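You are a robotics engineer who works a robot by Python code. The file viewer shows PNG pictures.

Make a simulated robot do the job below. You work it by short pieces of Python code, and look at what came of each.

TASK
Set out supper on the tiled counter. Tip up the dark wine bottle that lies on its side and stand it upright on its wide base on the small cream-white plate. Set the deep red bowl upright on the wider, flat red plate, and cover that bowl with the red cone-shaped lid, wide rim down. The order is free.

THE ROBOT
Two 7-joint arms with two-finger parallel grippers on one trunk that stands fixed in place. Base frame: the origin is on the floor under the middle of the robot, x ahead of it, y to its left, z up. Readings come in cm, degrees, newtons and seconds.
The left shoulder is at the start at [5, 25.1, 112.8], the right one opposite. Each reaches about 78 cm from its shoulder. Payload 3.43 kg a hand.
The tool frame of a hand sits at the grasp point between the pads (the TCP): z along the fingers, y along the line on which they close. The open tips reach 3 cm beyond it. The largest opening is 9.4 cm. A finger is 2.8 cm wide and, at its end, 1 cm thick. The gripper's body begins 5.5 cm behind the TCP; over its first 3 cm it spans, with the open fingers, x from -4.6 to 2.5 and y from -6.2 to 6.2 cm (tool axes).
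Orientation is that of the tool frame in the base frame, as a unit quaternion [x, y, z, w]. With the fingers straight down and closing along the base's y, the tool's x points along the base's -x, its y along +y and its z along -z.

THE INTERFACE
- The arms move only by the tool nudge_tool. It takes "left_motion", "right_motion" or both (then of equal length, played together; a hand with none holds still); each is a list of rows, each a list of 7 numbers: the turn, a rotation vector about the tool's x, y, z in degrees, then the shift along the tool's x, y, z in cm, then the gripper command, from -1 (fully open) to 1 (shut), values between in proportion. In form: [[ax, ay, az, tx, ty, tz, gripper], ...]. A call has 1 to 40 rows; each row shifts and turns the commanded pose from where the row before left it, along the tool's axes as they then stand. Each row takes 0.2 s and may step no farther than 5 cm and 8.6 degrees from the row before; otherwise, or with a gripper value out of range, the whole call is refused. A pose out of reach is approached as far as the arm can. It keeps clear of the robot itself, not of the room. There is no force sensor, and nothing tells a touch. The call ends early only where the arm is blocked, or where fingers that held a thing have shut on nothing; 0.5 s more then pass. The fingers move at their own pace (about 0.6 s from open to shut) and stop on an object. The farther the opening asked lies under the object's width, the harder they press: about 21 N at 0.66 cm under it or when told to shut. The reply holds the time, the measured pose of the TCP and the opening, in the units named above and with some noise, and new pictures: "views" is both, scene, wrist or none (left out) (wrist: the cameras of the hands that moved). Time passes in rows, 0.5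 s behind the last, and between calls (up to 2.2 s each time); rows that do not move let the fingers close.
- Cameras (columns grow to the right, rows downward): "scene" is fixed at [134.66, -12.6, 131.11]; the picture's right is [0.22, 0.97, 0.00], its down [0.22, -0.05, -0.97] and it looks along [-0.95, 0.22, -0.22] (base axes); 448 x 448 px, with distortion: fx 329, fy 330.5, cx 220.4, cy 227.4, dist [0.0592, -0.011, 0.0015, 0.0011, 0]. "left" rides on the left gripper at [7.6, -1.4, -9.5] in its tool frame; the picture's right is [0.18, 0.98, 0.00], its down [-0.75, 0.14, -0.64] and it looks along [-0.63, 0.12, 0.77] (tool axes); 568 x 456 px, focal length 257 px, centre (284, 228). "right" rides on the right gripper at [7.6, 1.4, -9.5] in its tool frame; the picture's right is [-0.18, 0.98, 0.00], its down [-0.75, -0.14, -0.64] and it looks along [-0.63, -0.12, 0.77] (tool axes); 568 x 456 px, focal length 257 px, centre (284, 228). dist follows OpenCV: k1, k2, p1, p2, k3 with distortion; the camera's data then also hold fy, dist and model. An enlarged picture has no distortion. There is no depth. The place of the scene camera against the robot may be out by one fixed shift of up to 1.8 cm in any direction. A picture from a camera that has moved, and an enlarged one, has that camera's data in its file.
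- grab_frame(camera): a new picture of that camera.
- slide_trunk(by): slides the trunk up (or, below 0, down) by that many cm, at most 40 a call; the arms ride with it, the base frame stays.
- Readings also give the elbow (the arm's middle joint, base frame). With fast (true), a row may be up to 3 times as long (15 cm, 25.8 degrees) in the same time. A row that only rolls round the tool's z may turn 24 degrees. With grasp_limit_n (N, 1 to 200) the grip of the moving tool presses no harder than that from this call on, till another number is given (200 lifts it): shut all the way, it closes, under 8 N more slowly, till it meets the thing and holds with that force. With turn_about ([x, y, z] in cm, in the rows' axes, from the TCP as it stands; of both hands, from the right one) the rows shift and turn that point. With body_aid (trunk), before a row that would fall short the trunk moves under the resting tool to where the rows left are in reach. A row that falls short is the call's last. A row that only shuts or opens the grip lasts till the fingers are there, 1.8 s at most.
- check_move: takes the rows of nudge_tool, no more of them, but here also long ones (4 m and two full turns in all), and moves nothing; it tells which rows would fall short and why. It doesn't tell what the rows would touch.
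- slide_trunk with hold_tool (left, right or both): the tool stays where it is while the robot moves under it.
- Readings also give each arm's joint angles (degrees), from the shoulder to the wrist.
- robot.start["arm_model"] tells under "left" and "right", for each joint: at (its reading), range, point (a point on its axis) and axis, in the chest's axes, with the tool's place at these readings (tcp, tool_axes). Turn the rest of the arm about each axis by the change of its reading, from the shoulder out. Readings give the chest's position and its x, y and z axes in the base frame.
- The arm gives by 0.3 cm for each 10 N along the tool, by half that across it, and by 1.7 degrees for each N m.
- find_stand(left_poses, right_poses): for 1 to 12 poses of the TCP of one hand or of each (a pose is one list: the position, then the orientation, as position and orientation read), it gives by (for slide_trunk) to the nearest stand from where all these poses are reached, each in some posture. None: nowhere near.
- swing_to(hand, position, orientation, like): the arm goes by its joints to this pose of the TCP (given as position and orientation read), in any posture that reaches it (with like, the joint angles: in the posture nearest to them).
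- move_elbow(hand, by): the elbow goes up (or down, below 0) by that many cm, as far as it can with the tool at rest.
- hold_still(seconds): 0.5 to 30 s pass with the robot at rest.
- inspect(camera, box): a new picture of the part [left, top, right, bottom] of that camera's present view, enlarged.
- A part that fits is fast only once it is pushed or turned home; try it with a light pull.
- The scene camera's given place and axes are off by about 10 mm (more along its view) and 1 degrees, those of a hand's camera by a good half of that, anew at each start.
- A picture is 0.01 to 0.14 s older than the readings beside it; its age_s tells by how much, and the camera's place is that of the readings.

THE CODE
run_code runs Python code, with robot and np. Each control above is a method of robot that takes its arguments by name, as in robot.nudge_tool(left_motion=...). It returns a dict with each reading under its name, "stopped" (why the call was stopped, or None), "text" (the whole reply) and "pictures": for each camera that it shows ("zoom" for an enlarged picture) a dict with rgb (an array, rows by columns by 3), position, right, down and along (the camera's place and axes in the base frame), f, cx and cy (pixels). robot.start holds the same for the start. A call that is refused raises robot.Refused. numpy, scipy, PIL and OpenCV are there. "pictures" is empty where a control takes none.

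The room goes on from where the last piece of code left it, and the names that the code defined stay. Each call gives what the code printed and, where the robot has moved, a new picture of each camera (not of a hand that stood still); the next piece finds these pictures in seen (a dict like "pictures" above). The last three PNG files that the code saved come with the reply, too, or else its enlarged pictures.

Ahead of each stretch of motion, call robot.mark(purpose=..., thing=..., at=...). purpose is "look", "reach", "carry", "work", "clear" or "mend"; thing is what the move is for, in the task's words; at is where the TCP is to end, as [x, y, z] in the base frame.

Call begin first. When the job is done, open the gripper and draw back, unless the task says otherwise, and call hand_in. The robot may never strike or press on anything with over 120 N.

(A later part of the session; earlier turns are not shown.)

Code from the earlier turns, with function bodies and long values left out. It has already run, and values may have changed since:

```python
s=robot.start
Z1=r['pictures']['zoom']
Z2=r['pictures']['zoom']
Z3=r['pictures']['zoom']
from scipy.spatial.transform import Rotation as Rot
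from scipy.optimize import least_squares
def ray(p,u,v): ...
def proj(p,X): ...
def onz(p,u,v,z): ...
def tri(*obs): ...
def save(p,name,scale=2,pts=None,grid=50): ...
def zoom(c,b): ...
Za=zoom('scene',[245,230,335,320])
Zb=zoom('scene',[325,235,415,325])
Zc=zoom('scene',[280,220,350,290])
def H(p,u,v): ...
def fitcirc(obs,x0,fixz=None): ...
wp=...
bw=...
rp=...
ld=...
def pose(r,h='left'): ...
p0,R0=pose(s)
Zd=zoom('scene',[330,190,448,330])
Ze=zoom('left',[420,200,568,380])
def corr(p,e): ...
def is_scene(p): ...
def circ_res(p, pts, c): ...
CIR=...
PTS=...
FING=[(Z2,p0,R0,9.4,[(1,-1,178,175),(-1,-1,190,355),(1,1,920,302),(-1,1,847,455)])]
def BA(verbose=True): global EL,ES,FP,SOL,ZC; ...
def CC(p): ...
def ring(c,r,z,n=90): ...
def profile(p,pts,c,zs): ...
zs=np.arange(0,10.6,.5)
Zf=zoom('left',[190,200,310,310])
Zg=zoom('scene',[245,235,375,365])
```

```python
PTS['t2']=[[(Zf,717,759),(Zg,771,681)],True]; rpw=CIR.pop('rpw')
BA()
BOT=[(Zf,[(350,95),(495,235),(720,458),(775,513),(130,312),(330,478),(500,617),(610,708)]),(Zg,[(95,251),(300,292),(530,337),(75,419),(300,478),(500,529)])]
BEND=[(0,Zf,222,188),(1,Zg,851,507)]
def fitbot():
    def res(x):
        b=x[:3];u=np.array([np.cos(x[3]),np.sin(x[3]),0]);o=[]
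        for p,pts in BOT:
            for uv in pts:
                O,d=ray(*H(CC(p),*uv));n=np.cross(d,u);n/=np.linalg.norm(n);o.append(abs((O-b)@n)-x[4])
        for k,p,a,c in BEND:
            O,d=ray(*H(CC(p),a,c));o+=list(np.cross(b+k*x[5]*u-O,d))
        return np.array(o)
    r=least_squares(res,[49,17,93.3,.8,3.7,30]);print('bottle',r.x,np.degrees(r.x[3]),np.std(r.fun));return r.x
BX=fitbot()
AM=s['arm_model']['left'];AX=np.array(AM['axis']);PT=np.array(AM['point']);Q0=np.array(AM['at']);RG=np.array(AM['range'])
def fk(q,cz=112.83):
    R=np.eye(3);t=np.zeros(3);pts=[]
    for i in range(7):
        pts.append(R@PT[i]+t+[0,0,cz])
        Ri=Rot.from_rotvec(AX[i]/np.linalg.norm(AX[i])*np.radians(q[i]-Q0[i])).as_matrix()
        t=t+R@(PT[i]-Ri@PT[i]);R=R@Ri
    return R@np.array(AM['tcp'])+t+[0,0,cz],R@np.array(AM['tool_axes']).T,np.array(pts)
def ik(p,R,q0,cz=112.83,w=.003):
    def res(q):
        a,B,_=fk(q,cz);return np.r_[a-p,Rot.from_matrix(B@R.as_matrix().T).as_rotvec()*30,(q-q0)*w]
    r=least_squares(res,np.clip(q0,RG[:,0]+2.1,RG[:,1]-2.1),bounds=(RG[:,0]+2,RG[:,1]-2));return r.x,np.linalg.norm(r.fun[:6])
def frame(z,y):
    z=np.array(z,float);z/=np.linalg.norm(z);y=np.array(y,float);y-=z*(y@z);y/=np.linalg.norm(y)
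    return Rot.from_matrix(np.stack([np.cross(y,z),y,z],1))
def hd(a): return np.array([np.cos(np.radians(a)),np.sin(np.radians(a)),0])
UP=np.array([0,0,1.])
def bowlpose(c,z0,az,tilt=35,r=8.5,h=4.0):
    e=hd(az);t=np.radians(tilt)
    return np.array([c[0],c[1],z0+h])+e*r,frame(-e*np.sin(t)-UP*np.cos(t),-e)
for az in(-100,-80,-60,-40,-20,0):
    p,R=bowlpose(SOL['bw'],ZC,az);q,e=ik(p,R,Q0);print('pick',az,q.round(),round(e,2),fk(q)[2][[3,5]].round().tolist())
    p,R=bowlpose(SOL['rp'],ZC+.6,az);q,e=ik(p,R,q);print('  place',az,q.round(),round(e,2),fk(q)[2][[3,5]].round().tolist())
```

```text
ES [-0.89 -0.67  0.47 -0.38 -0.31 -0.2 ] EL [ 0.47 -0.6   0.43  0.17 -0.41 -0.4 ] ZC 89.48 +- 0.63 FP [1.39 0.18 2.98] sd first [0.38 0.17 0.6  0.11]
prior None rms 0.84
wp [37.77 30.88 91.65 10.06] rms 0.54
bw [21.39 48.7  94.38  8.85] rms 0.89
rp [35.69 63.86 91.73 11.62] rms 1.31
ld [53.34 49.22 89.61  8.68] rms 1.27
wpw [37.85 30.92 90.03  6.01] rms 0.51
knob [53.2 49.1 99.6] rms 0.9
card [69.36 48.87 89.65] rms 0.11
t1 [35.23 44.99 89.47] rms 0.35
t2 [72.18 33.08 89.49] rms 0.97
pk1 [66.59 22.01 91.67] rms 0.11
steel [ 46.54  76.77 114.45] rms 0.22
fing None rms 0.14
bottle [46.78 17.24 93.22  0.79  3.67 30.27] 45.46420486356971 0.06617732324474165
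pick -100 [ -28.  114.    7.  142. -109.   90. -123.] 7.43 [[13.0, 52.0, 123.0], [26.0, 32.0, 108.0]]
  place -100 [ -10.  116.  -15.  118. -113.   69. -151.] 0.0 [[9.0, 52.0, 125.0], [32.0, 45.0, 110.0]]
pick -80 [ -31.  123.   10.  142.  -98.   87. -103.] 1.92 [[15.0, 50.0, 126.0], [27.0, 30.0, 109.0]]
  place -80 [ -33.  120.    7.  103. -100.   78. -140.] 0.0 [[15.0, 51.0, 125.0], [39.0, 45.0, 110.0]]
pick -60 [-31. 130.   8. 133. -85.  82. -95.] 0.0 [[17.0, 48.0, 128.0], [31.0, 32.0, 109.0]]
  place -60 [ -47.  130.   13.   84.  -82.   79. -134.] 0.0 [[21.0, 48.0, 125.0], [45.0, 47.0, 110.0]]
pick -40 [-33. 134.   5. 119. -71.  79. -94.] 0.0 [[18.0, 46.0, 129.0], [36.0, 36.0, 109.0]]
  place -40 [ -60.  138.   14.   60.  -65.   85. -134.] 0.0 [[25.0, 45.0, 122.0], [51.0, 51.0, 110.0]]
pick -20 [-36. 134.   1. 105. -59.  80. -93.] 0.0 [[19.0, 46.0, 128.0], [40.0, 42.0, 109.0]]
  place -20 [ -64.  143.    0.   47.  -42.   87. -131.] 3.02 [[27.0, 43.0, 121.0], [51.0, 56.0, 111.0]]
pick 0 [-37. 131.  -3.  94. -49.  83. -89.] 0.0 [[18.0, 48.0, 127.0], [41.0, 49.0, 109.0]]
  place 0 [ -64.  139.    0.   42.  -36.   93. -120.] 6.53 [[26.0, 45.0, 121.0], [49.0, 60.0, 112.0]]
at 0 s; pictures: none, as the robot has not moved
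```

```python
def botpose(theta,side,sg=12.5,off=.8):
    u=hd(np.degrees(BX[3]));t=np.radians(theta);z=-UP*np.cos(t)-u*np.sin(t);y=np.cross(UP,u)*side
    return BX[:3]+u*sg+UP*off,frame(z,y)
def botplace(theta,side,head,sg=12.5,off=.8,dz=0):
    u=hd(head);t=np.radians(theta);z=u*np.cos(t)-UP*np.sin(t);y=np.cross(UP,u)*side
    return SOL['wpw'][:3]+UP*(sg+dz)-u*off,frame(z,y)
rng=np.random.default_rng(0)
for cz in(112.8,121):
  for theta in(0,15):
    p,R=botpose(theta,1);q,e=ik(p,R,np.array([-47,130,13,84,-82,79,-134.]),cz);print('PICK',cz,theta,q.round(),round(e,2))
    for head in(-70,-50,-30,0,45,70,90):
        p,R=botplace(theta,1,head);q2,e=ik(p,R,q,cz);print('   ',head,q2.round(),round(e,2),fk(q2,cz)[2][[3,5]].round().tolist())
```

```text
PICK 112.8 0 [ -64.  145.   49.   80.  -63.   67. -102.] 3.12
    -70 [ -23.  117.  -20.  109. -138.  -69. -144.] 0.01 [[12.0, 52.0, 124.0], [31.0, 50.0, 103.0]]
    -50 [ -13.  121.  -35.  124. -115.  -60. -165.] 0.01 [[10.0, 51.0, 126.0], [25.0, 46.0, 103.0]]
    -30 [ -64.   63.   44.  139. -144.   -6. -151.] 0.01 [[-6.0, 52.0, 106.0], [21.0, 41.0, 103.0]]
    0 [ -25.   21.   17.  142. -162.   25. -170.] 4.84 [[-5.0, 36.0, 87.0], [21.0, 34.0, 99.0]]
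    45 [ -51.  145.   29.  142. -148.  113.  -33.] 6.63 [[26.0, 41.0, 127.0], [27.0, 21.0, 106.0]]
    70 [ -48.  145.   32.  134. -124.  113.  -29.] 11.09 [[25.0, 41.0, 128.0], [31.0, 21.0, 108.0]]
    90 [ -50.  145.   31.  125. -108.  113.  -23.] 14.38 [[25.0, 41.0, 128.0], [35.0, 22.0, 108.0]]
PICK 112.8 15 [ -64.  145.   45.   73.  -45.   71. -115.] 4.64
    -70 [ -20.  131.  -25.  113. -137.  -64. -143.] 0.0 [[13.0, 48.0, 130.0], [31.0, 49.0, 107.0]]
    -50 [  -8.  131.  -36.  128. -117.  -49. -156.] 0.01 [[9.0, 48.0, 131.0], [26.0, 46.0, 107.0]]
    -30 [  81.  111.  -97.  142. -133.    3. -147.] 0.04 [[-4.0, 54.0, 114.0], [21.0, 41.0, 107.0]]
    0 [ 137.  110. -145.  142. -162.   38. -120.] 7.12 [[-0.0, 53.0, 105.0], [24.0, 37.0, 107.0]]
    45 [ -55.  145.   41.  142. -133.  113.  -33.] 2.45 [[26.0, 41.0, 126.0], [26.0, 18.0, 108.0]]
    70 [ -51.  145.   41.  133. -113.  113.  -27.] 6.21 [[26.0, 41.0, 127.0], [31.0, 18.0, 110.0]]
    90 [-52. 145.  40. 124. -99. 113. -20.] 9.22 [[26.0, 41.0, 127.0], [36.0, 20.0, 111.0]]
PICK 121 0 [ -64.  145.   37.   86.  -63.   52. -101.] 6.09
    -70 [ -54.  103.    8.  101. -150.  -64. -144.] 0.0 [[12.0, 54.0, 124.0], [31.0, 50.0, 103.0]]
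    -50 [ -34.  106.  -20.  116. -122.  -56. -170.] 0.01 [[11.0, 54.0, 126.0], [25.0, 46.0, 103.0]]
    -30 [ -53.   63.   20.  129. -137.  -16. -170.] 0.01 [[-4.0, 52.0, 112.0], [21.0, 41.0, 103.0]]
    0 [ -37.   20.   16.  141. -162.   16. -170.] 2.81 [[-10.0, 36.0, 98.0], [18.0, 34.0, 103.0]]
    45 [ -64.  145.   24.  138. -157.  113.  -26.] 8.4 [[28.0, 42.0, 130.0], [26.0, 23.0, 108.0]]
    70 [ -64.  145.   31.  128. -131.  113.  -22.] 12.08 [[28.0, 41.0, 130.0], [32.0, 22.0, 109.0]]
    90 [ -64.  145.   33.  120. -112.  113.  -15.] 14.48 [[28.0, 41.0, 130.0], [36.0, 22.0, 110.0]]
PICK 121 15 [ -64.  145.   34.   81.  -42.   57. -117.] 7.54
    -70 [ -40.  125.  -16.  107. -135.  -62. -153.] 0.0 [[17.0, 50.0, 133.0], [31.0, 49.0, 107.0]]
    -50 [ -28.  121.  -27.  122. -114.  -49. -170.] 0.01 [[13.0, 51.0, 133.0], [26.0, 46.0, 107.0]]
    -30 [ 116.  113. -144.  135. -129.    2. -170.] 0.03 [[-4.0, 53.0, 115.0], [21.0, 41.0, 107.0]]
    0 [ -39.  145.  -33.  136.  -57.  -74. -170.] 11.76 [[21.0, 43.0, 138.0], [21.0, 42.0, 109.0]]
    45 [ -64.  145.   33.  142. -145.  113.  -25.] 3.93 [[28.0, 41.0, 130.0], [25.0, 20.0, 111.0]]
    70 [ -64.  145.   40.  131. -121.  113.  -20.] 7.12 [[28.0, 41.0, 131.0], [31.0, 19.0, 112.0]]
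    90 [ -64.  145.   41.  121. -104.  113.  -14.] 9.27 [[28.0, 41.0, 131.0], [36.0, 20.0, 113.0]]
at 0 s; pictures: none, as the robot has not moved
```

```python
Zh=zoom('scene',[215,90,345,220]); Zi=zoom('scene',[0,85,135,220])
pr,Rr=pose(s,'right')
T=np.array([[x,y,3] for x in(-1.4,1.4) for y in(-4.7,4.7)]+[[0,0,0],[0,0,-19]])
save(CC(Zh),'a.png',pts=[(p0+R0.apply(T),(255,255,0))]);save(CC(Zi),'b.png',pts=[(pr+Rr.apply(T),(255,255,0))])
```

```text
at 0 s; pictures: a.png, b.png
```

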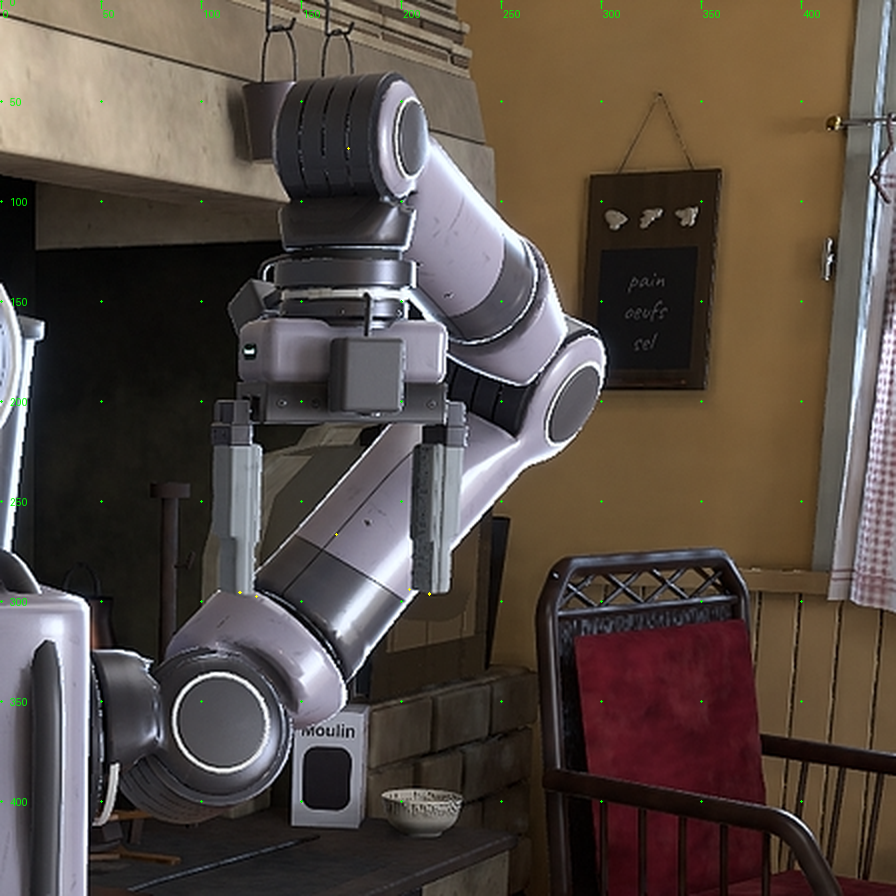

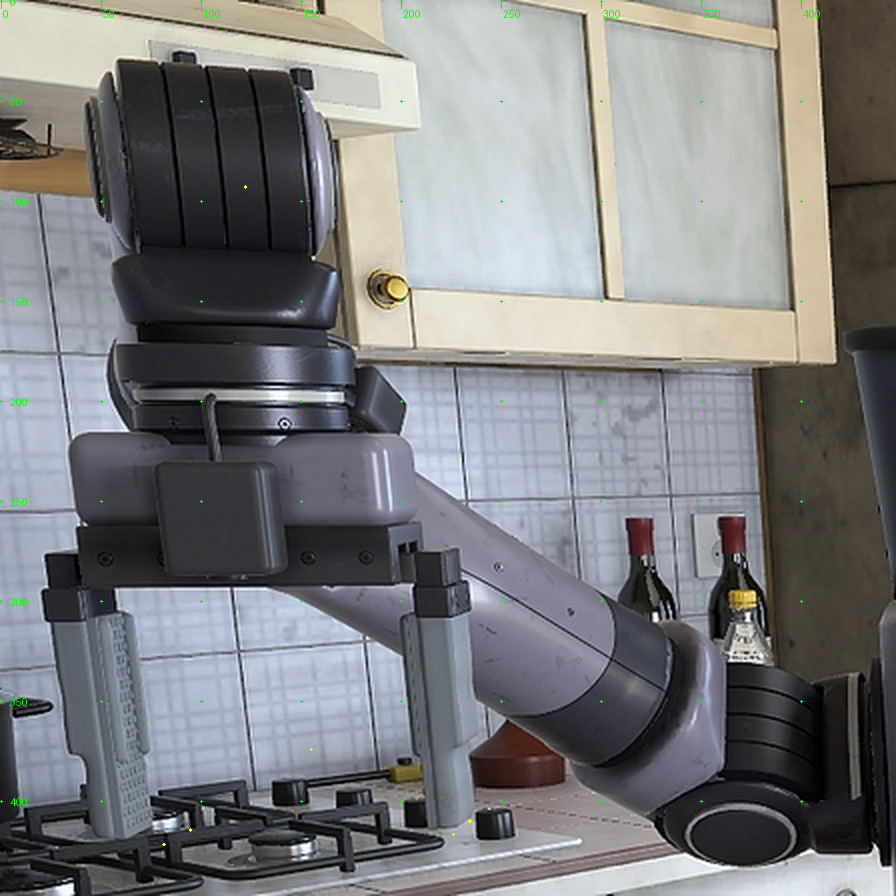

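```python
Zh2=zoom('scene',[240,145,290,195]); Zi2=zoom('scene',[10,165,80,235])
save(CC(Zh2),'a.png',pts=[(p0+R0.apply(T),(255,255,0))]);save(CC(Zi2),'b.png',pts=[(pr+Rr.apply(T),(255,255,0))])
```

```text
at 0 s; pictures: a.png, b.png
```

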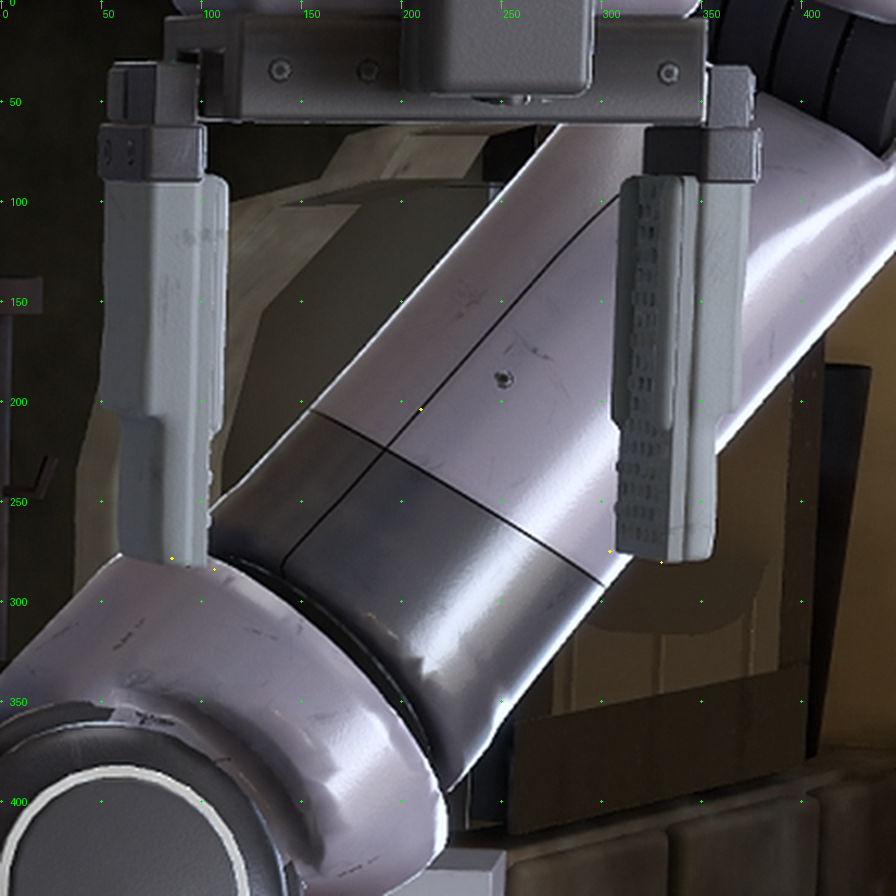

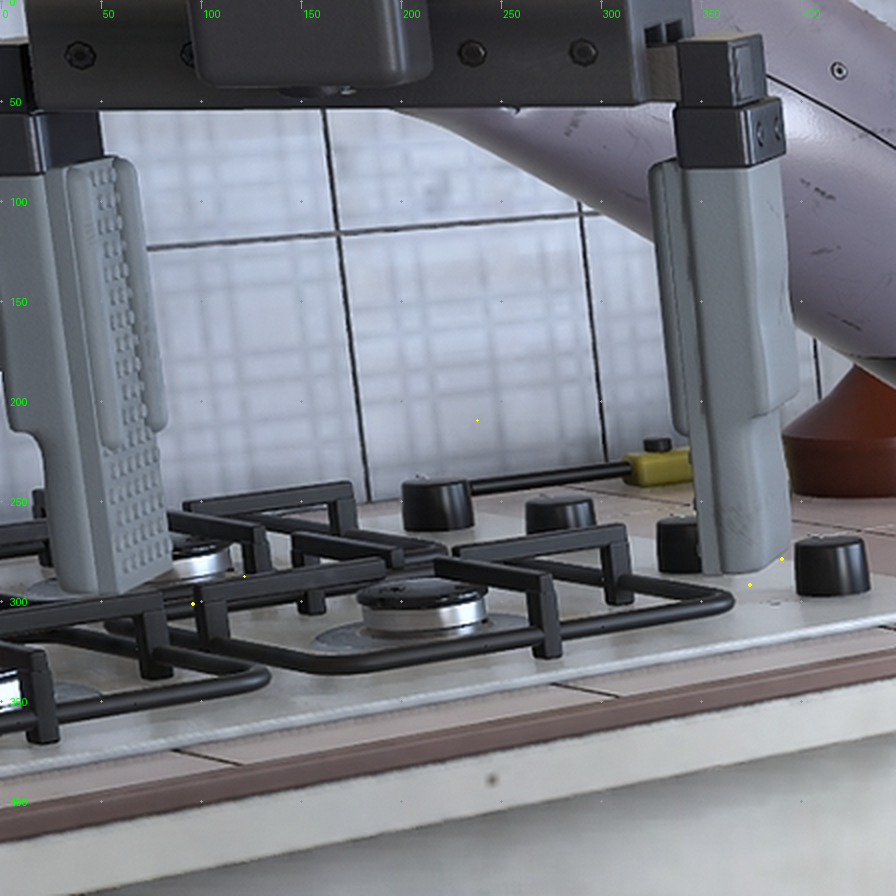

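```python
FING+= [(Zh2,p0,R0,9.4,[(-1,-1,207,566),(1,1,617,550),(-1,1,668,561)]),(Zi2,pr,Rr,9.4,[(-1,-1,116,595),(1,-1,173,568),(-1,1,703,574)])]
BA();BX=fitbot()
def PQ(p,R): return [float(a) for a in np.r_[p,R.as_quat()]]
for cz in(112.8,106,100,94):
  for theta in(0,15):
    p,R=botpose(theta,1)
    for seed in([-47,130,13,84,-82,79,-134.],[90,60,-90,60,-82,79,-134.],[130,60,-120,60,-60,100,-134.]):
        q,e=ik(p,R,np.array(seed),cz);print('PICK',cz,theta,q.round(),round(e,2),fk(q,cz)[2][[3,5]].round().tolist())
print(robot.find_stand(left_poses=[PQ(*botpose(10,1)),PQ(*botplace(10,1,-50))])['text'])
```

```text
ES [-0.51 -0.65  2.07 -0.3  -0.37 -0.37] EL [ 0.42 -0.63  0.65  0.14 -0.25 -0.4 ] ZC 89.91 +- 0.17 FP [1.37 0.11 2.97] sd first [0.12 0.12 0.14 0.03]
prior None rms 0.94
wp [37.56 30.95 92.03  9.93] rms 0.62
bw [21.36 48.48 94.78  8.74] rms 0.91
rp [35.46 63.47 92.19 11.49] rms 1.35
ld [52.9  49.06 90.05  8.56] rms 1.28
wpw [37.63 30.98 90.44  5.93] rms 0.47
knob [52.76 48.92 99.91] rms 0.82
card [68.7  48.74 90.09] rms 0.2
t1 [35.03 44.87 89.9 ] rms 0.27
t2 [71.51 33.16 89.91] rms 0.84
pk1 [66.04 22.23 92.01] rms 0.12
steel [ 46.12  76.18 114.63] rms 0.18
fing None rms 0.24
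bottle [46.48 17.48 93.56  0.8   3.62 29.87] 45.55800813457913 0.07201826084042717
PICK 112.8 0 [ -64.  145.   49.   79.  -63.   68. -102.] 2.7 [[28.0, 41.0, 123.0], [53.0, 28.0, 114.0]]
PICK 112.8 0 [  94.   36.  -95.   70.  -86.   88. -100.] 0.0 [[30.0, 41.0, 114.0], [55.0, 26.0, 113.0]]
PICK 112.8 0 [ 108.   32. -123.   70.  -67.   75. -104.] 0.0 [[30.0, 39.0, 120.0], [55.0, 26.0, 113.0]]
PICK 112.8 15 [ -64.  145.   45.   73.  -45.   72. -115.] 4.23 [[28.0, 41.0, 123.0], [54.0, 32.0, 114.0]]
PICK 112.8 15 [  91.   32.  -92.   55.  -75.   95. -111.] 0.0 [[31.0, 39.0, 113.0], [59.0, 30.0, 113.0]]
PICK 112.8 15 [ 103.   29. -119.   55.  -54.   85. -116.] 0.0 [[31.0, 38.0, 118.0], [59.0, 30.0, 113.0]]
PICK 106 0 [ -64.  145.   60.   74.  -66.   81. -103.] 1.55 [[28.0, 41.0, 116.0], [54.0, 27.0, 113.0]]
PICK 106 0 [ 100.   35.  -94.   68.  -83.   95. -101.] 0.0 [[30.0, 40.0, 110.0], [55.0, 26.0, 113.0]]
PICK 106 0 [ 115.   31. -121.   68.  -63.   83. -105.] 0.0 [[29.0, 39.0, 116.0], [55.0, 26.0, 113.0]]
PICK 106 15 [ -64.  145.   55.   67.  -49.   85. -112.] 3.06 [[28.0, 41.0, 116.0], [55.0, 31.0, 113.0]]
PICK 106 15 [  97.   31.  -91.   52.  -73.  102. -110.] 0.0 [[31.0, 39.0, 109.0], [59.0, 30.0, 113.0]]
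PICK 106 15 [ 109.   28. -118.   52.  -52.   92. -115.] 0.0 [[31.0, 38.0, 114.0], [59.0, 30.0, 113.0]]
PICK 100 0 [ -64.  145.   71.   69.  -69.   92. -103.] 1.54 [[28.0, 41.0, 111.0], [54.0, 27.0, 113.0]]
PICK 100 0 [ 106.   32.  -92.   63.  -81.  102. -103.] 0.0 [[30.0, 39.0, 107.0], [55.0, 26.0, 113.0]]
PICK 100 0 [ 120.   29. -120.   63.  -61.   90. -107.] 0.0 [[29.0, 38.0, 113.0], [55.0, 26.0, 113.0]]
PICK 100 15 [ -64.  145.   66.   62.  -54.   95. -110.] 2.98 [[28.0, 41.0, 110.0], [55.0, 31.0, 113.0]]
PICK 100 15 [ 103.   28.  -90.   47.  -72.  109. -111.] 0.0 [[32.0, 37.0, 106.0], [59.0, 30.0, 113.0]]
PICK 100 15 [ 114.   26. -117.   47.  -50.  100. -116.] 0.0 [[31.0, 36.0, 110.0], [59.0, 30.0, 113.0]]
PICK 94 0 [ -64.  145.   82.   66.  -73.  102. -103.] 2.48 [[28.0, 41.0, 105.0], [53.0, 28.0, 113.0]]
PICK 94 0 [ 112.   28.  -92.   55.  -79.  108. -106.] 0.0 [[30.0, 37.0, 104.0], [55.0, 26.0, 113.0]]
PICK 94 0 [ 124.   25. -119.   55.  -58.   98. -111.] 0.0 [[29.0, 36.0, 109.0], [55.0, 26.0, 113.0]]
PICK 94 15 [ -64.  145.   77.   58.  -59.  105. -107.] 3.82 [[28.0, 41.0, 105.0], [55.0, 31.0, 112.0]]
PICK 94 15 [ 112.   22. -101.   35.  -62.  113. -116.] 0.01 [[31.0, 34.0, 104.0], [59.0, 30.0, 113.0]]
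PICK 94 15 [ 117.   21. -116.   35.  -50.  109. -119.] 0.0 [[31.0, 34.0, 106.0], [59.0, 30.0, 113.0]]
by: 0.0
at 0 s; pictures: scene
```

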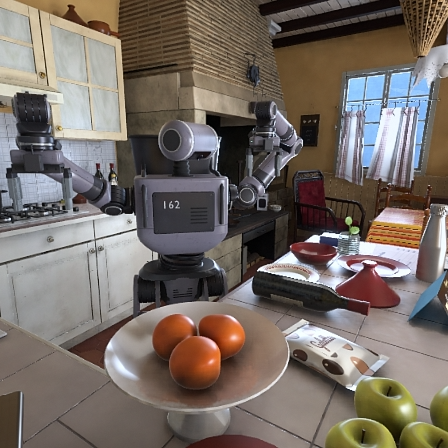

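```python
def ik3(p,R,q0,j3,cz=112.83):
    idx=[0,1,3,4,5,6]
    def full(x): q=np.zeros(7);q[idx]=x;q[2]=j3;return q
    def res(x):
        a,B,_=fk(full(x),cz);return np.r_[a-p,Rot.from_matrix(B@R.as_matrix().T).as_rotvec()*30]
    r=least_squares(res,np.array(q0,float)[idx]);return full(r.x),np.linalg.norm(r.fun)
def scan(nm,p,R,q0,cz=112.83,j3s=(-145,-130,-110,-90,-60,-30)):
    q=np.array(q0,float)
    for j3 in j3s:
        q,e=ik3(p,R,q,j3,cz);m=np.minimum(q-RG[:,0],RG[:,1]-q).min()
        print(nm,q.round(),round(e,2),'margin',round(m),fk(q,cz)[2][3].round())
q2=[100,60,-125,110,-90,90,-100]
for az in(-60,-40): scan(f'bowl{az}',*bowlpose(SOL['bw'],ZC,az),q2,j3s=(-145,-130,-110,-90))
for az in(-80,-60): scan(f'bplace{az}',*bowlpose(SOL['rp'],ZC+.6,az),q2,j3s=(-145,-130,-110,-90))
for head in(-60,-45,-30,-15): scan(f'bot{head}',*botplace(12,1,head),[81,80,-97,130,-120,-50,-147],j3s=(-145,-130,-110,-90,-60))
for head in(-45,-30,0,45): scan(f'botup{head}',*botplace(12,1,head),[81,80,-97,130,-120,-50,-147] if head<0 else [60,40,-60,130,-120,70,-50],cz=121,j3s=(-130,-110,-90,-60,-30))
```

```text
bowl-60 [ 132.   72. -145.  133.  -93.  106.  -95.] 0.0 margin 2 [ 14.  53. 119.]
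bowl-60 [ 119.   76. -130.  133.  -96.  112.  -95.] 0.0 margin 3 [ 13.  54. 116.]
bowl-60 [ 101.   78. -110.  133.  -98.  117.  -96.] 0.0 margin -2 [ 13.  54. 114.]
bowl-60 [  83.   79.  -90.  133. -100.  121.  -96.] 0.0 margin -6 [ 13.  54. 112.]
bowl-40 [ 131.   70. -145.  119.  -84.  105.  -88.] 0.0 margin 2 [ 15.  53. 119.]
bowl-40 [ 119.   74. -130.  119.  -88.  111.  -88.] 0.0 margin 4 [ 14.  53. 116.]
bowl-40 [ 102.   76. -110.  119.  -90.  116.  -88.] 0.0 margin -1 [ 14.  54. 114.]
bowl-40 [ 84.  77. -90. 119. -93. 120. -88.] 0.0 margin -5 [ 14.  54. 112.]
bplace-80 [ 133.   75. -145.  105. -112.   95. -144.] 0.0 margin 2 [ 12.  54. 117.]
bplace-80 [ 120.   78. -130.  105. -116.   99. -146.] 0.0 margin 16 [ 12.  54. 116.]
bplace-80 [ 103.   80. -110.  105. -119.  102. -147.] 0.0 margin 13 [ 12.  54. 114.]
bplace-80 [  85.   81.  -90.  105. -121.  105. -149.] 0.0 margin 10 [ 12.  54. 112.]
bplace-60 [ 125.   62. -145.   86.  -96.   94. -133.] 0.0 margin 2 [ 18.  51. 120.]
bplace-60 [ 115.   66. -130.   86. -103.  100. -134.] 0.0 margin 15 [ 18.  52. 117.]
bplace-60 [ 101.   69. -110.   86. -110.  106. -136.] 0.0 margin 9 [ 17.  52. 115.]
bplace-60 [  86.   70.  -90.   86. -117.  111. -138.] 0.0 margin 4 [ 17.  52. 112.]
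bot-60 [ 151.  118. -145.  120. -227.  -54.  -63.] 0.0 margin -63 [  0.  52. 101.]
bot-60 [ 125.  107. -130.  120. -208.  -45.  -79.] 0.0 margin -44 [ -0.  54. 108.]
bot-60 [  99.  103. -110.  120. -196.  -42.  -89.] 0.0 margin -32 [  0.  55. 111.]
bot-60 [  75.  102.  -90.  120. -187.  -41.  -97.] 0.0 margin -23 [  1.  55. 114.]
bot-60 [  39.  105.  -60.  120. -172.  -41. -111.] 0.0 margin -8 [  2.  54. 118.]
bot-45 [ 163.  139. -145.  131. -259.  -58.  -37.] 0.89 margin -95 [ 0. 46. 92.]
bot-45 [ 127.  117. -130.  131. -230.  -31.  -57.] 0.0 margin -66 [ -4.  52. 105.]
bot-45 [  98.  110. -110.  131. -204.  -23.  -81.] 0.0 margin -40 [ -3.  54. 111.]
bot-45 [  73.  108.  -90.  131. -179.  -21. -104.] 0.0 margin -15 [ -2.  54. 115.]
bot-45 [  34.  112.  -60.  131. -141.  -26. -137.] 0.0 margin 13 [  1.  53. 121.]
bot-30 [ 159.  146. -145.  142. -103.   53. -199.] 0.9 margin -27 [-2. 43. 90.]
bot-30 [ 124.  121. -130.  142.  -96.   19. -192.] 0.0 margin -20 [ -6.  52. 104.]
bot-30 [  95.  113. -110.  142. -104.    4. -179.] 0.0 margin -7 [ -5.  53. 111.]
bot-30 [  69.  111.  -90.  142.  -80.   -6. -201.] 0.0 margin -29 [ -3.  54. 116.]
bot-30 [  30.  116.  -60.  142.  -84.  -22. -191.] 0.0 margin -19 [  0.  53. 123.]
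bot-15 [ 141.  131. -145.  151. -142.   37. -154.] 0.0 margin -7 [-5. 48. 97.]
bot-15 [ 116.  115. -130.  151. -169.   27. -118.] 0.0 margin -7 [ -5.  53. 107.]
bot-15 [  91.  110. -110.  151. -189.   27.  -93.] 0.0 margin -25 [ -3.  54. 112.]
bot-15 [  67.  108.  -90.  151. -202.   29.  -77.] 0.0 margin -38 [ -2.  54. 116.]
bot-15 [  31.  112.  -60.  151. -217.   36.  -56.] 0.0 margin -53 [  1.  53. 121.]
botup-45 [ 100.  104. -130.  125. -174.  -21. -123.] 0.0 margin -10 [ -1.  54. 119.]
botup-45 [  76.  101. -110.  125. -156.  -23. -139.] 0.0 margin 8 [  1.  55. 121.]
botup-45 [  53.  101.  -90.  125. -145.  -25. -148.] 0.0 margin 19 [  2.  55. 123.]
botup-45 [  19.  102.  -60.  125. -131.  -30. -160.] 0.0 margin 12 [  4.  55. 126.]
botup-45 [ -26.  119.  -30.  125. -107.  -50. -177.] 0.0 margin -5 [ 13.  52. 132.]
botup-30 [  95.  106. -130.  135.  -94.  -12. -202.] 0.0 margin -30 [ -2.  54. 119.]
botup-30 [  71.  102. -110.  135.  -90.  -19. -203.] 0.0 margin -31 [  0.  55. 122.]
botup-30 [  48.  102.  -90.  135.  -89.  -24. -203.] 0.0 margin -31 [  2.  55. 124.]
botup-30 [  14.  104.  -60.  135.  -86.  -32. -202.] 0.0 margin -30 [  5.  54. 126.]
botup-30 [ -29.  121.  -30.  135.  -80.  -55. -198.] 0.0 margin -26 [ 14.  51. 133.]
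botup0 [  83.   87. -130.  148. -219.   66.  -70.] 0.0 margin -55 [  8.  55. 119.]
botup0 [  63.   88. -110.  148. -219.   66.  -71.] 0.0 margin -55 [  7.  55. 119.]
botup0 [  43.   88.  -90.  148. -219.   65.  -71.] 0.0 margin -55 [  7.  55. 119.]
botup0 [  14.   88.  -60.  148. -219.   65.  -72.] 0.0 margin -55 [  7.  55. 118.]
botup0 [ -16.   86.  -30.  148. -218.   63.  -74.] 0.0 margin -54 [  6.  55. 118.]
botup45 [  92.   38. -130.  138. -159.  133.  -36.] 0.0 margin -18 [ 29.  42. 120.]
botup45 [  73.   46. -110.  138. -182.  136.  -59.] 0.0 margin -21 [ 26.  45. 114.]
botup45 [  53.   48.  -90.  138. -200.  133.  -78.] 0.0 margin -36 [ 22.  46. 108.]
botup45 [  24.   43.  -60.  138. -222.  122. -101.] 0.0 margin -58 [ 15.  44. 100.]
botup45 [  -4.   18.  -30.  138. -242.   94. -124.] 0.0 margin -78 [ 5. 33. 92.]
at 0 s; pictures: none, as the robot has not moved
```

```python
def down(yaw): return frame(-UP,hd(90+yaw))
for cz in(112.83,120):
    print(cz);J=(-140,-125,-110)
    scan('bowl-55',*bowlpose(SOL['bw'],ZC,-55),q2,cz,J)
    p,R=bowlpose(SOL['bw'],ZC,-55)
    scan('pre',p-R.apply([0,0,8]),R,q2,cz,J)
    scan('lift',p+UP*5,R,q2,cz,J)
    scan('bpl-75',*bowlpose(SOL['rp'],ZC+.6,-75),q2,cz,J)
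    scan('lid',SOL['knob']+UP*.8,down(30),q2,cz,J)
    scan('lidup',SOL['knob']+UP*10,down(30),q2,cz,J)
    scan('lidpl',np.r_[SOL['rp'][:2],109],down(30),q2,cz,J)
    scan('bot',*botpose(12,1),q2,cz,J)
    scan('botpl',*botplace(12,1,-55),[99,103,-110,120,-16,42,91],cz,J)
```

```text
112.83
bowl-55 [ 128.   72. -140.  129.  -92.  108.  -93.] 0.0 margin 7 [ 14.  53. 118.]
bowl-55 [ 115.   76. -125.  129.  -94.  113.  -93.] 0.0 margin 2 [ 14.  54. 116.]
bowl-55 [ 101.   77. -110.  129.  -96.  117.  -94.] 0.0 margin -2 [ 13.  54. 114.]
pre [ 139.   59. -140.  125.  -75.  107.  -92.] 0.0 margin 7 [ 17.  50. 124.]
pre [ 126.   64. -125.  125.  -78.  115.  -90.] 0.0 margin 0 [ 17.  51. 121.]
pre [ 114.   67. -110.  125.  -80.  121.  -88.] 0.0 margin -6 [ 18.  52. 118.]
lift [ 138.   73. -140.  130.  -85.  115.  -95.] 0.0 margin 0 [ 13.  53. 119.]
lift [ 125.   76. -125.  130.  -87.  119.  -95.] 0.0 margin -4 [ 13.  54. 117.]
lift [ 112.   78. -110.  130.  -88.  123.  -95.] 0.0 margin -8 [ 13.  54. 115.]
bpl-75 [ 127.   73. -140.  100. -110.   96. -141.] 0.0 margin 7 [ 14.  53. 118.]
bpl-75 [ 115.   76. -125.  100. -114.  100. -143.] 0.0 margin 15 [ 14.  54. 116.]
bpl-75 [ 103.   77. -110.  100. -117.  103. -144.] 0.0 margin 12 [ 13.  54. 114.]
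lid [ 121.   46. -140.   55.  -58.   82. -153.] 0.0 margin 7 [ 24.  46. 123.]
lid [ 115.   50. -125.   55.  -68.   87. -150.] 0.0 margin 22 [ 24.  47. 120.]
lid [ 108.   52. -110.   55.  -78.   92. -149.] 0.0 margin 23 [ 24.  47. 118.]
lidup [ 127.   41. -140.   44.  -55.   94. -157.] 0.0 margin 7 [ 25.  44. 126.]
lidup [ 122.   44. -125.   44.  -66.   98. -155.] 0.0 margin 17 [ 25.  45. 124.]
lidup [ 117.   46. -110.   44.  -77.  103. -153.] 0.0 margin 12 [ 25.  45. 122.]
lidpl [ 155.   77. -140.   66.  -85.  107. -166.] 0.0 margin 6 [ 10.  54. 119.]
lidpl [ 144.   79. -125.   66.  -89.  110. -166.] 0.0 margin 5 [ 10.  54. 118.]
lidpl [ 133.   80. -110.   66.  -93.  113. -166.] 0.0 margin 2 [ 10.  54. 117.]
bot [ 112.   24. -140.   58.  -38.   76. -120.] 0.0 margin 7 [ 31.  36. 122.]
bot [ 106.   29. -125.   58.  -52.   81. -115.] 0.0 margin 22 [ 31.  38. 119.]
bot [ 100.   32. -110.   58.  -64.   86. -112.] 0.0 margin 29 [ 31.  39. 117.]
botpl [ 143.  118. -140.  124.  -47.   47.  119.] 0.0 margin 7 [ -1.  52. 102.]
botpl [ 119.  109. -125.  124.  -29.   38.  103.] 0.0 margin 20 [ -1.  54. 108.]
botpl [  99.  106. -110.  124.  -18.   36.   93.] 0.0 margin 20 [ -1.  54. 111.]
120
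bowl-55 [ 113.   69. -140.  126. -100.   97.  -89.] 0.0 margin 7 [ 17.  52. 123.]
bowl-55 [ 100.   73. -125.  126. -103.  103.  -91.] 0.0 margin 12 [ 15.  53. 121.]
bowl-55 [  87.   75. -110.  126. -105.  107.  -92.] 0.0 margin 8 [ 15.  53. 119.]
pre [ 125.   59. -140.  125.  -84.  100.  -87.] 0.0 margin 7 [ 20.  50. 128.]
pre [ 113.   64. -125.  125.  -88.  108.  -87.] 0.0 margin 7 [ 19.  51. 125.]
pre [ 100.   67. -110.  125.  -91.  114.  -87.] 0.0 margin 1 [ 18.  52. 122.]
lift [ 123.   72. -140.  129.  -95.  105.  -92.] 0.0 margin 7 [ 15.  53. 125.]
lift [ 110.   75. -125.  129.  -97.  110.  -92.] 0.0 margin 5 [ 14.  53. 122.]
lift [  97.   77. -110.  129.  -99.  114.  -93.] 0.0 margin 1 [ 14.  54. 120.]
bpl-75 [ 114.   70. -140.   97. -112.   86. -135.] 0.0 margin 7 [ 16.  53. 123.]
bpl-75 [ 103.   73. -125.   97. -116.   90. -137.] 0.0 margin 22 [ 15.  53. 121.]
bpl-75 [  91.   75. -110.   97. -119.   94. -139.] 0.0 margin 21 [ 15.  53. 119.]
lid [ 113.   47. -140.   57.  -58.   73. -152.] 0.0 margin 7 [ 25.  46. 127.]
lid [ 107.   51. -125.   57.  -69.   78. -150.] 0.0 margin 22 [ 24.  47. 125.]
lid [ 100.   53. -110.   57.  -78.   83. -148.] 0.0 margin 24 [ 24.  48. 123.]
lidup [ 123.   46. -140.   54.  -57.   85. -154.] 0.0 margin 7 [ 24.  45. 131.]
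lidup [ 117.   49. -125.   54.  -68.   90. -151.] 0.0 margin 21 [ 24.  47. 128.]
lidup [ 110.   51. -110.   54.  -78.   94. -150.] 0.0 margin 21 [ 24.  47. 126.]
lidpl [ 149.   84. -140.   72.  -88.  100. -164.] 0.0 margin 7 [  8.  55. 123.]
lidpl [ 136.   85. -125.   72.  -90.  102. -164.] 0.0 margin 8 [  9.  55. 122.]
lidpl [ 123.   86. -110.   72.  -92.  103. -164.] 0.0 margin 8 [  9.  55. 122.]
bot [ 103.   23. -140.   56.  -40.   69. -122.] 0.0 margin 7 [ 32.  36. 125.]
bot [  98.   28. -125.   56.  -54.   74. -117.] 0.0 margin 22 [ 32.  37. 123.]
bot [  92.   30. -110.   56.  -66.   79. -113.] 0.0 margin 36 [ 32.  39. 120.]
botpl [ 118.  105. -140.  119.  -15.   35.   78.] 0.0 margin 7 [ -0.  54. 116.]
botpl [  99.  101. -125.  119.   -3.   34.   68.] 0.0 margin 22 [  1.  55. 118.]
botpl [  81.   99. -110.  119.    4.   34.   61.] 0.0 margin 25 [  2.  55. 120.]
at 0 s; pictures: none, as the robot has not moved
```

```python
from scipy.spatial.transform import Slerp
def G(w): return float(np.clip(1-2*w/9.4,-1,1))
def path(wps,step=3.5,ang=7.,blend=0,ease=True):
    # wps: list of (p,R,g); dense, optionally corner-smoothed, resampled
    P=[];Q=[];Gs=[]
    for (a,A,ga),(b,B,gb) in zip(wps[:-1],wps[1:]):
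        n=max(2,int(20*max(np.linalg.norm(b-a)/step,np.degrees((A.inv()*B).magnitude())/ang)))
        t=np.arange(n)/n;P+=list(a+np.outer(t,b-a));Q+=list(Slerp([0,1],Rot.concatenate([A,B]))(t).as_quat());Gs+=list(ga+(gb-ga)*t)
    P.append(wps[-1][0]);Q.append(wps[-1][1].as_quat());Gs.append(wps[-1][2])
    for i in range(1,len(Q)):
        if Q[i]@Q[i-1]<0: Q[i]=-Q[i]
    D=np.c_[P,Q,Gs]
    k=int(20*(blend if blend else (1.5 if ease else 0)))
    if k>1:
        D=np.r_[np.repeat(D[:1],k-1,0),D,np.repeat(D[-1:],k-1,0)]
        D=np.stack([np.convolve(D[:,j],np.ones(k)/k,'valid') for j in range(8)],1)
    n=int(np.ceil((len(D)-1)/20));t=np.linspace(0,len(D)-1,n+1)
    D=np.stack([np.interp(t,np.arange(len(D)),D[:,j]) for j in range(8)],1)
    return [(d[:3],Rot.from_quat(d[3:7]),float(np.clip(d[7],-1,1))) for d in D]
def rows(ps,g=None):
    return [[float(v) for v in np.r_[np.degrees((A.inv()*B).as_rotvec()),A.inv().apply(b-a),gb if g is None else g]] for (a,A,ga),(b,B,gb) in zip(ps[:-1],ps[1:])]
def report(r,tp=None,tR=None):
    global last;last=r
    p,R=pose(r);print('stopped',r['stopped'],'p',p,'w',r['left_grip_width'],'q',r['left_joint angles'],'elbow',r['left_elbow'],'chest',r['chest position'])
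    if tp is not None: print('err',p-tp,np.degrees((R*tR.inv()).as_rotvec()))
pb,Rb=bowlpose(SOL['bw'],ZC,-58,35,8.55,4.4)
pre=pb-Rb.apply([0,0,7])
rw=rows(path([(p0,R0,-1),(pre,Rb,G(3))]),G(3))
print(len(rw),pre);print(robot.check_move(left_motion=rw)['text'])
```

```text
10 [ 28.02  37.83 100.04]
every row is in reach
at 0 s; pictures: scene
```

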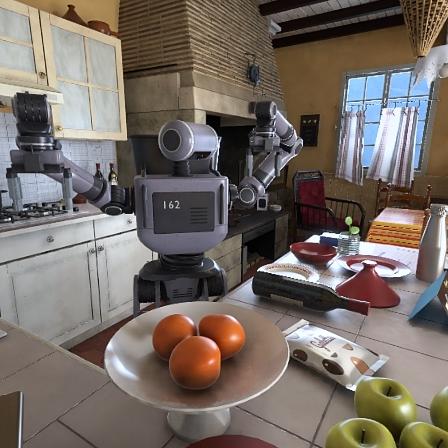

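```python
robot.mark(purpose='reach',thing='deep red bowl',at=[float(v) for v in pb])
r=robot.nudge_tool(left_motion=rw);report(r,pre,Rb)
```

```text
stopped None p [ 27.82  37.74 100.04] w 2.97 q [-27.9, 133.0, 20.7, 128.8, -70.6, 92.0, -96.6] elbow [16.23, 46.72, 130.23] chest [-0.03, -0.02, 112.96]
err [-0.2  -0.09 -0.  ] [-0.12 -0.03  0.02]
at 2 s; pictures: scene, left
```

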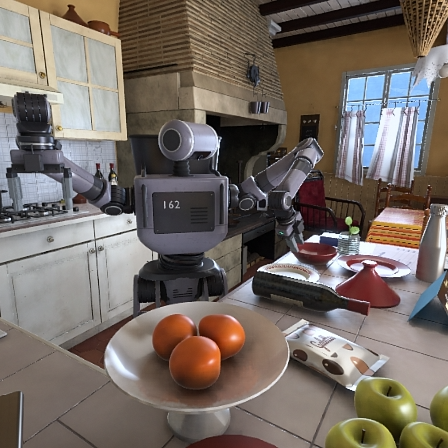

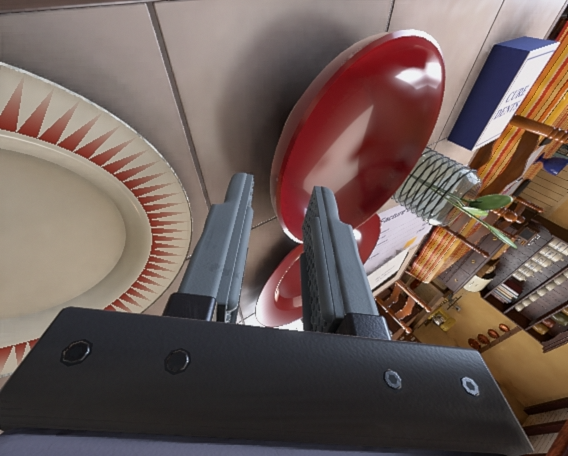

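```python
def snap(n=5):
    rs=[robot.grab_frame(camera='left') for _ in range(n)]
    p=dict(rs[0]['pictures']['left'])
    for k in('position','right','down','along'): p[k]=np.mean([r['pictures']['left'][k] for r in rs],0)
    p['rgb']=np.mean([r['pictures']['left']['rgb'] for r in rs],0).astype(np.uint8)
    return p,rs[-1]
L1,rr=snap();print(rr['text'])
p1,R1=pose(r)
def model(): return [(ring(SOL[k],SOL[k][3],SOL[k][2]),(0,255,255)) for k in CIR]+[(np.array([SOL[k] for k in PTS]),(255,255,0))]
save(CC(L1),'a.png',pts=model())
Zj=zoom('scene',[275,215,345,285])
def tips(p,R,w): return p+R.apply([[x,y,3] for x in(-1.4,1.4) for y in(-w/2-.1,w/2+.1)])
save(CC(Zj),'b.png',pts=model()+[(tips(p1,R1,2.97),(255,255,0))])
```

```text
taken
at 2 s; pictures: a.png, b.png
```

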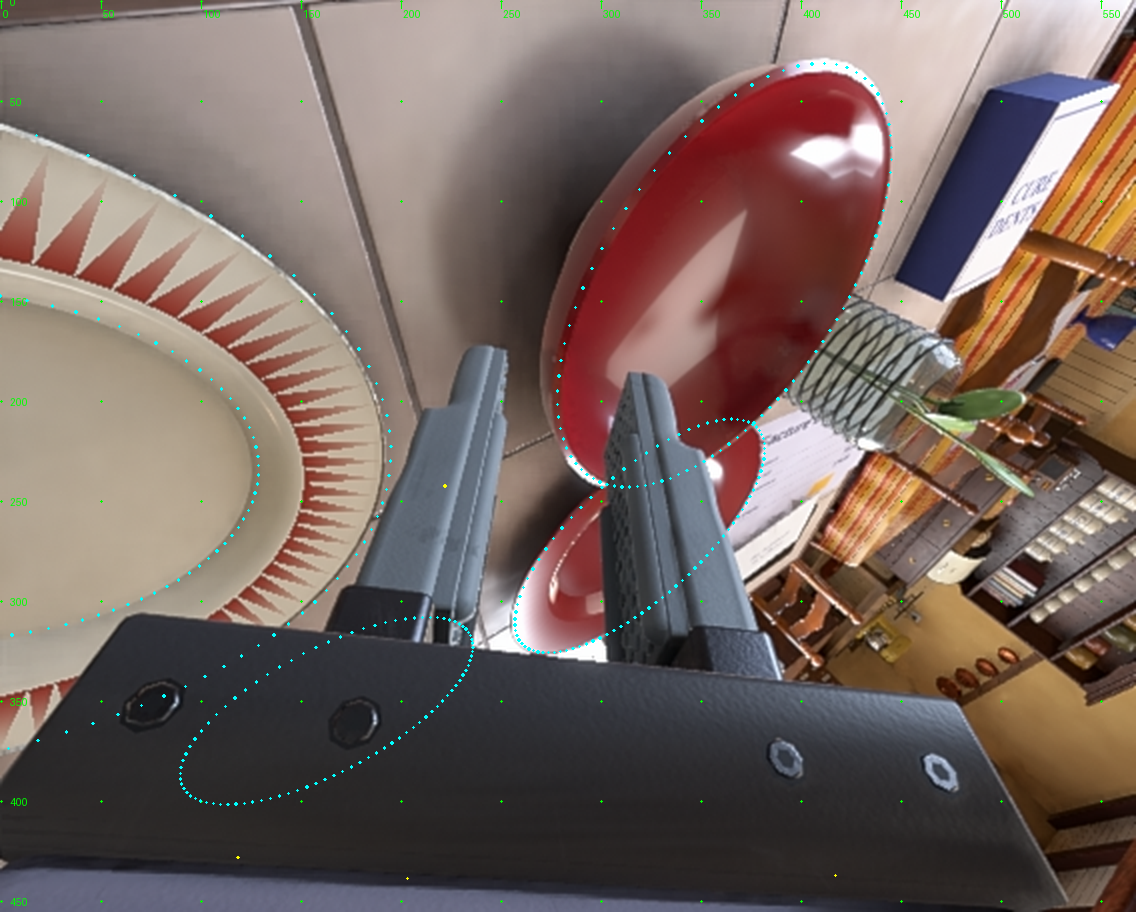

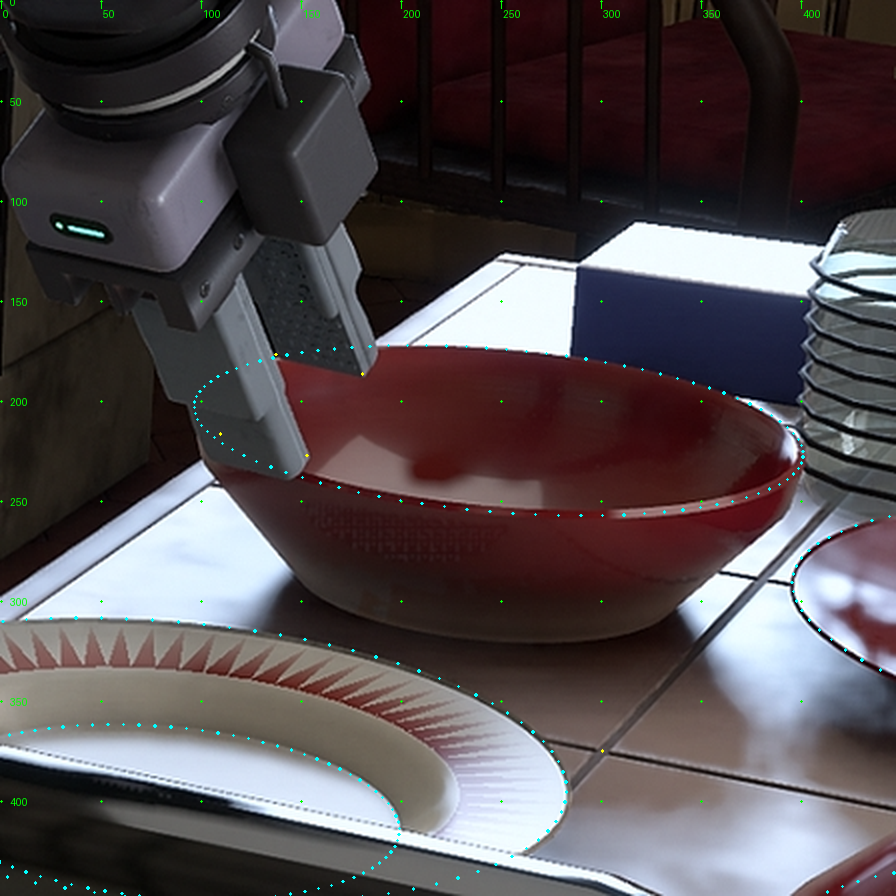

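```python
CIR['wp'][0].append((L1,[(0,123),(130,178),(240,240),(320,309),(372,390),(385,455),(372,520),(340,585)]))
CIR['wpw'][0].append((L1,[(0,298),(100,318),(190,365),(240,420),(251,470),(230,540),(150,600)]))
CIR['bw'][0].append((L1,[(825,59),(880,90),(891,150),(878,232),(840,313),(780,400),(600,487),(563,452),(557,370),(590,258),(660,160),(740,88)]))
CIR['rp'][0].append((L1,[(511,622),(525,578),(570,520),(540,653),(600,638),(760,450),(745,503)]))
FING+=[(Zj,p1,R1,2.97,[(-1,-1,308,458),(-1,1,364,375)]),(L1,p1,R1,2.97,[(1,-1,507,350),(1,1,628,372)])]
BA()
pb,Rb=bowlpose(SOL['bw'],ZC,-58,35,8.5,4.4);print(pb,Rb.inv().apply(pb-p1))
print('outer tip z',(pb+Rb.apply([0,-2.6,3]))[2]-ZC)
```

```text
ES [-0.26 -0.49  2.09 -0.26 -0.49 -0.33] EL [ 0.41 -0.69  0.88  0.07 -0.27 -0.44] ZC 89.85 +- 0.11 FP [1.39 0.06 3.06] sd first [0.05 0.08 0.09 0.02]
prior None rms 1.04
wp [37.64 30.92 91.97  9.91] rms 0.9
bw [21.48 48.37 94.74  8.73] rms 0.94
rp [35.56 63.33 92.11 11.45] rms 1.62
ld [52.95 49.01 89.96  8.54] rms 1.31
wpw [37.69 30.97 90.38  5.93] rms 1.05
knob [52.81 48.88 99.81] rms 0.84
card [68.74 48.7  90.02] rms 0.25
t1 [35.1  44.8  89.84] rms 0.23
t2 [71.56 33.16 89.85] rms 0.83
pk1 [66.11 22.25 91.94] rms 0.08
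steel [ 46.15  76.08 114.48] rms 0.27
fing None rms 0.66
[25.98 41.16 94.25] [-0.25 -0.15  6.97]
outer tip z 0.45124513262031485
at 2 s; pictures: none, as the robot has not moved
```

```python
rw=rows(path([(p1,R1,G(3)),(pb,Rb,G(3))],step=2.5))+[[0,0,0,0,0,0,1]]
r=robot.nudge_tool(left_motion=rw);report(r,pb,Rb)
p2,R2=pose(r);L2,_=snap();save(CC(L2),'a.png',pts=model())
Zk=zoom('scene',[275,215,345,285]);save(CC(Zk),'b.png',pts=model()+[(tips(p2,R2,r['left_grip_width']),(255,255,0))])
```

```text
stopped None p [26.05 41.17 94.09] w 1.06 q [-32.0, 127.4, 11.7, 131.0, -83.4, 86.1, -94.8] elbow [16.6, 48.55, 127.51] chest [-0.02, -0.03, 112.95]
err [ 0.07  0.01 -0.16] [ 0.08  0.07 -0.1 ]
at 5 s; pictures: scene, left, a.png, b.png
```

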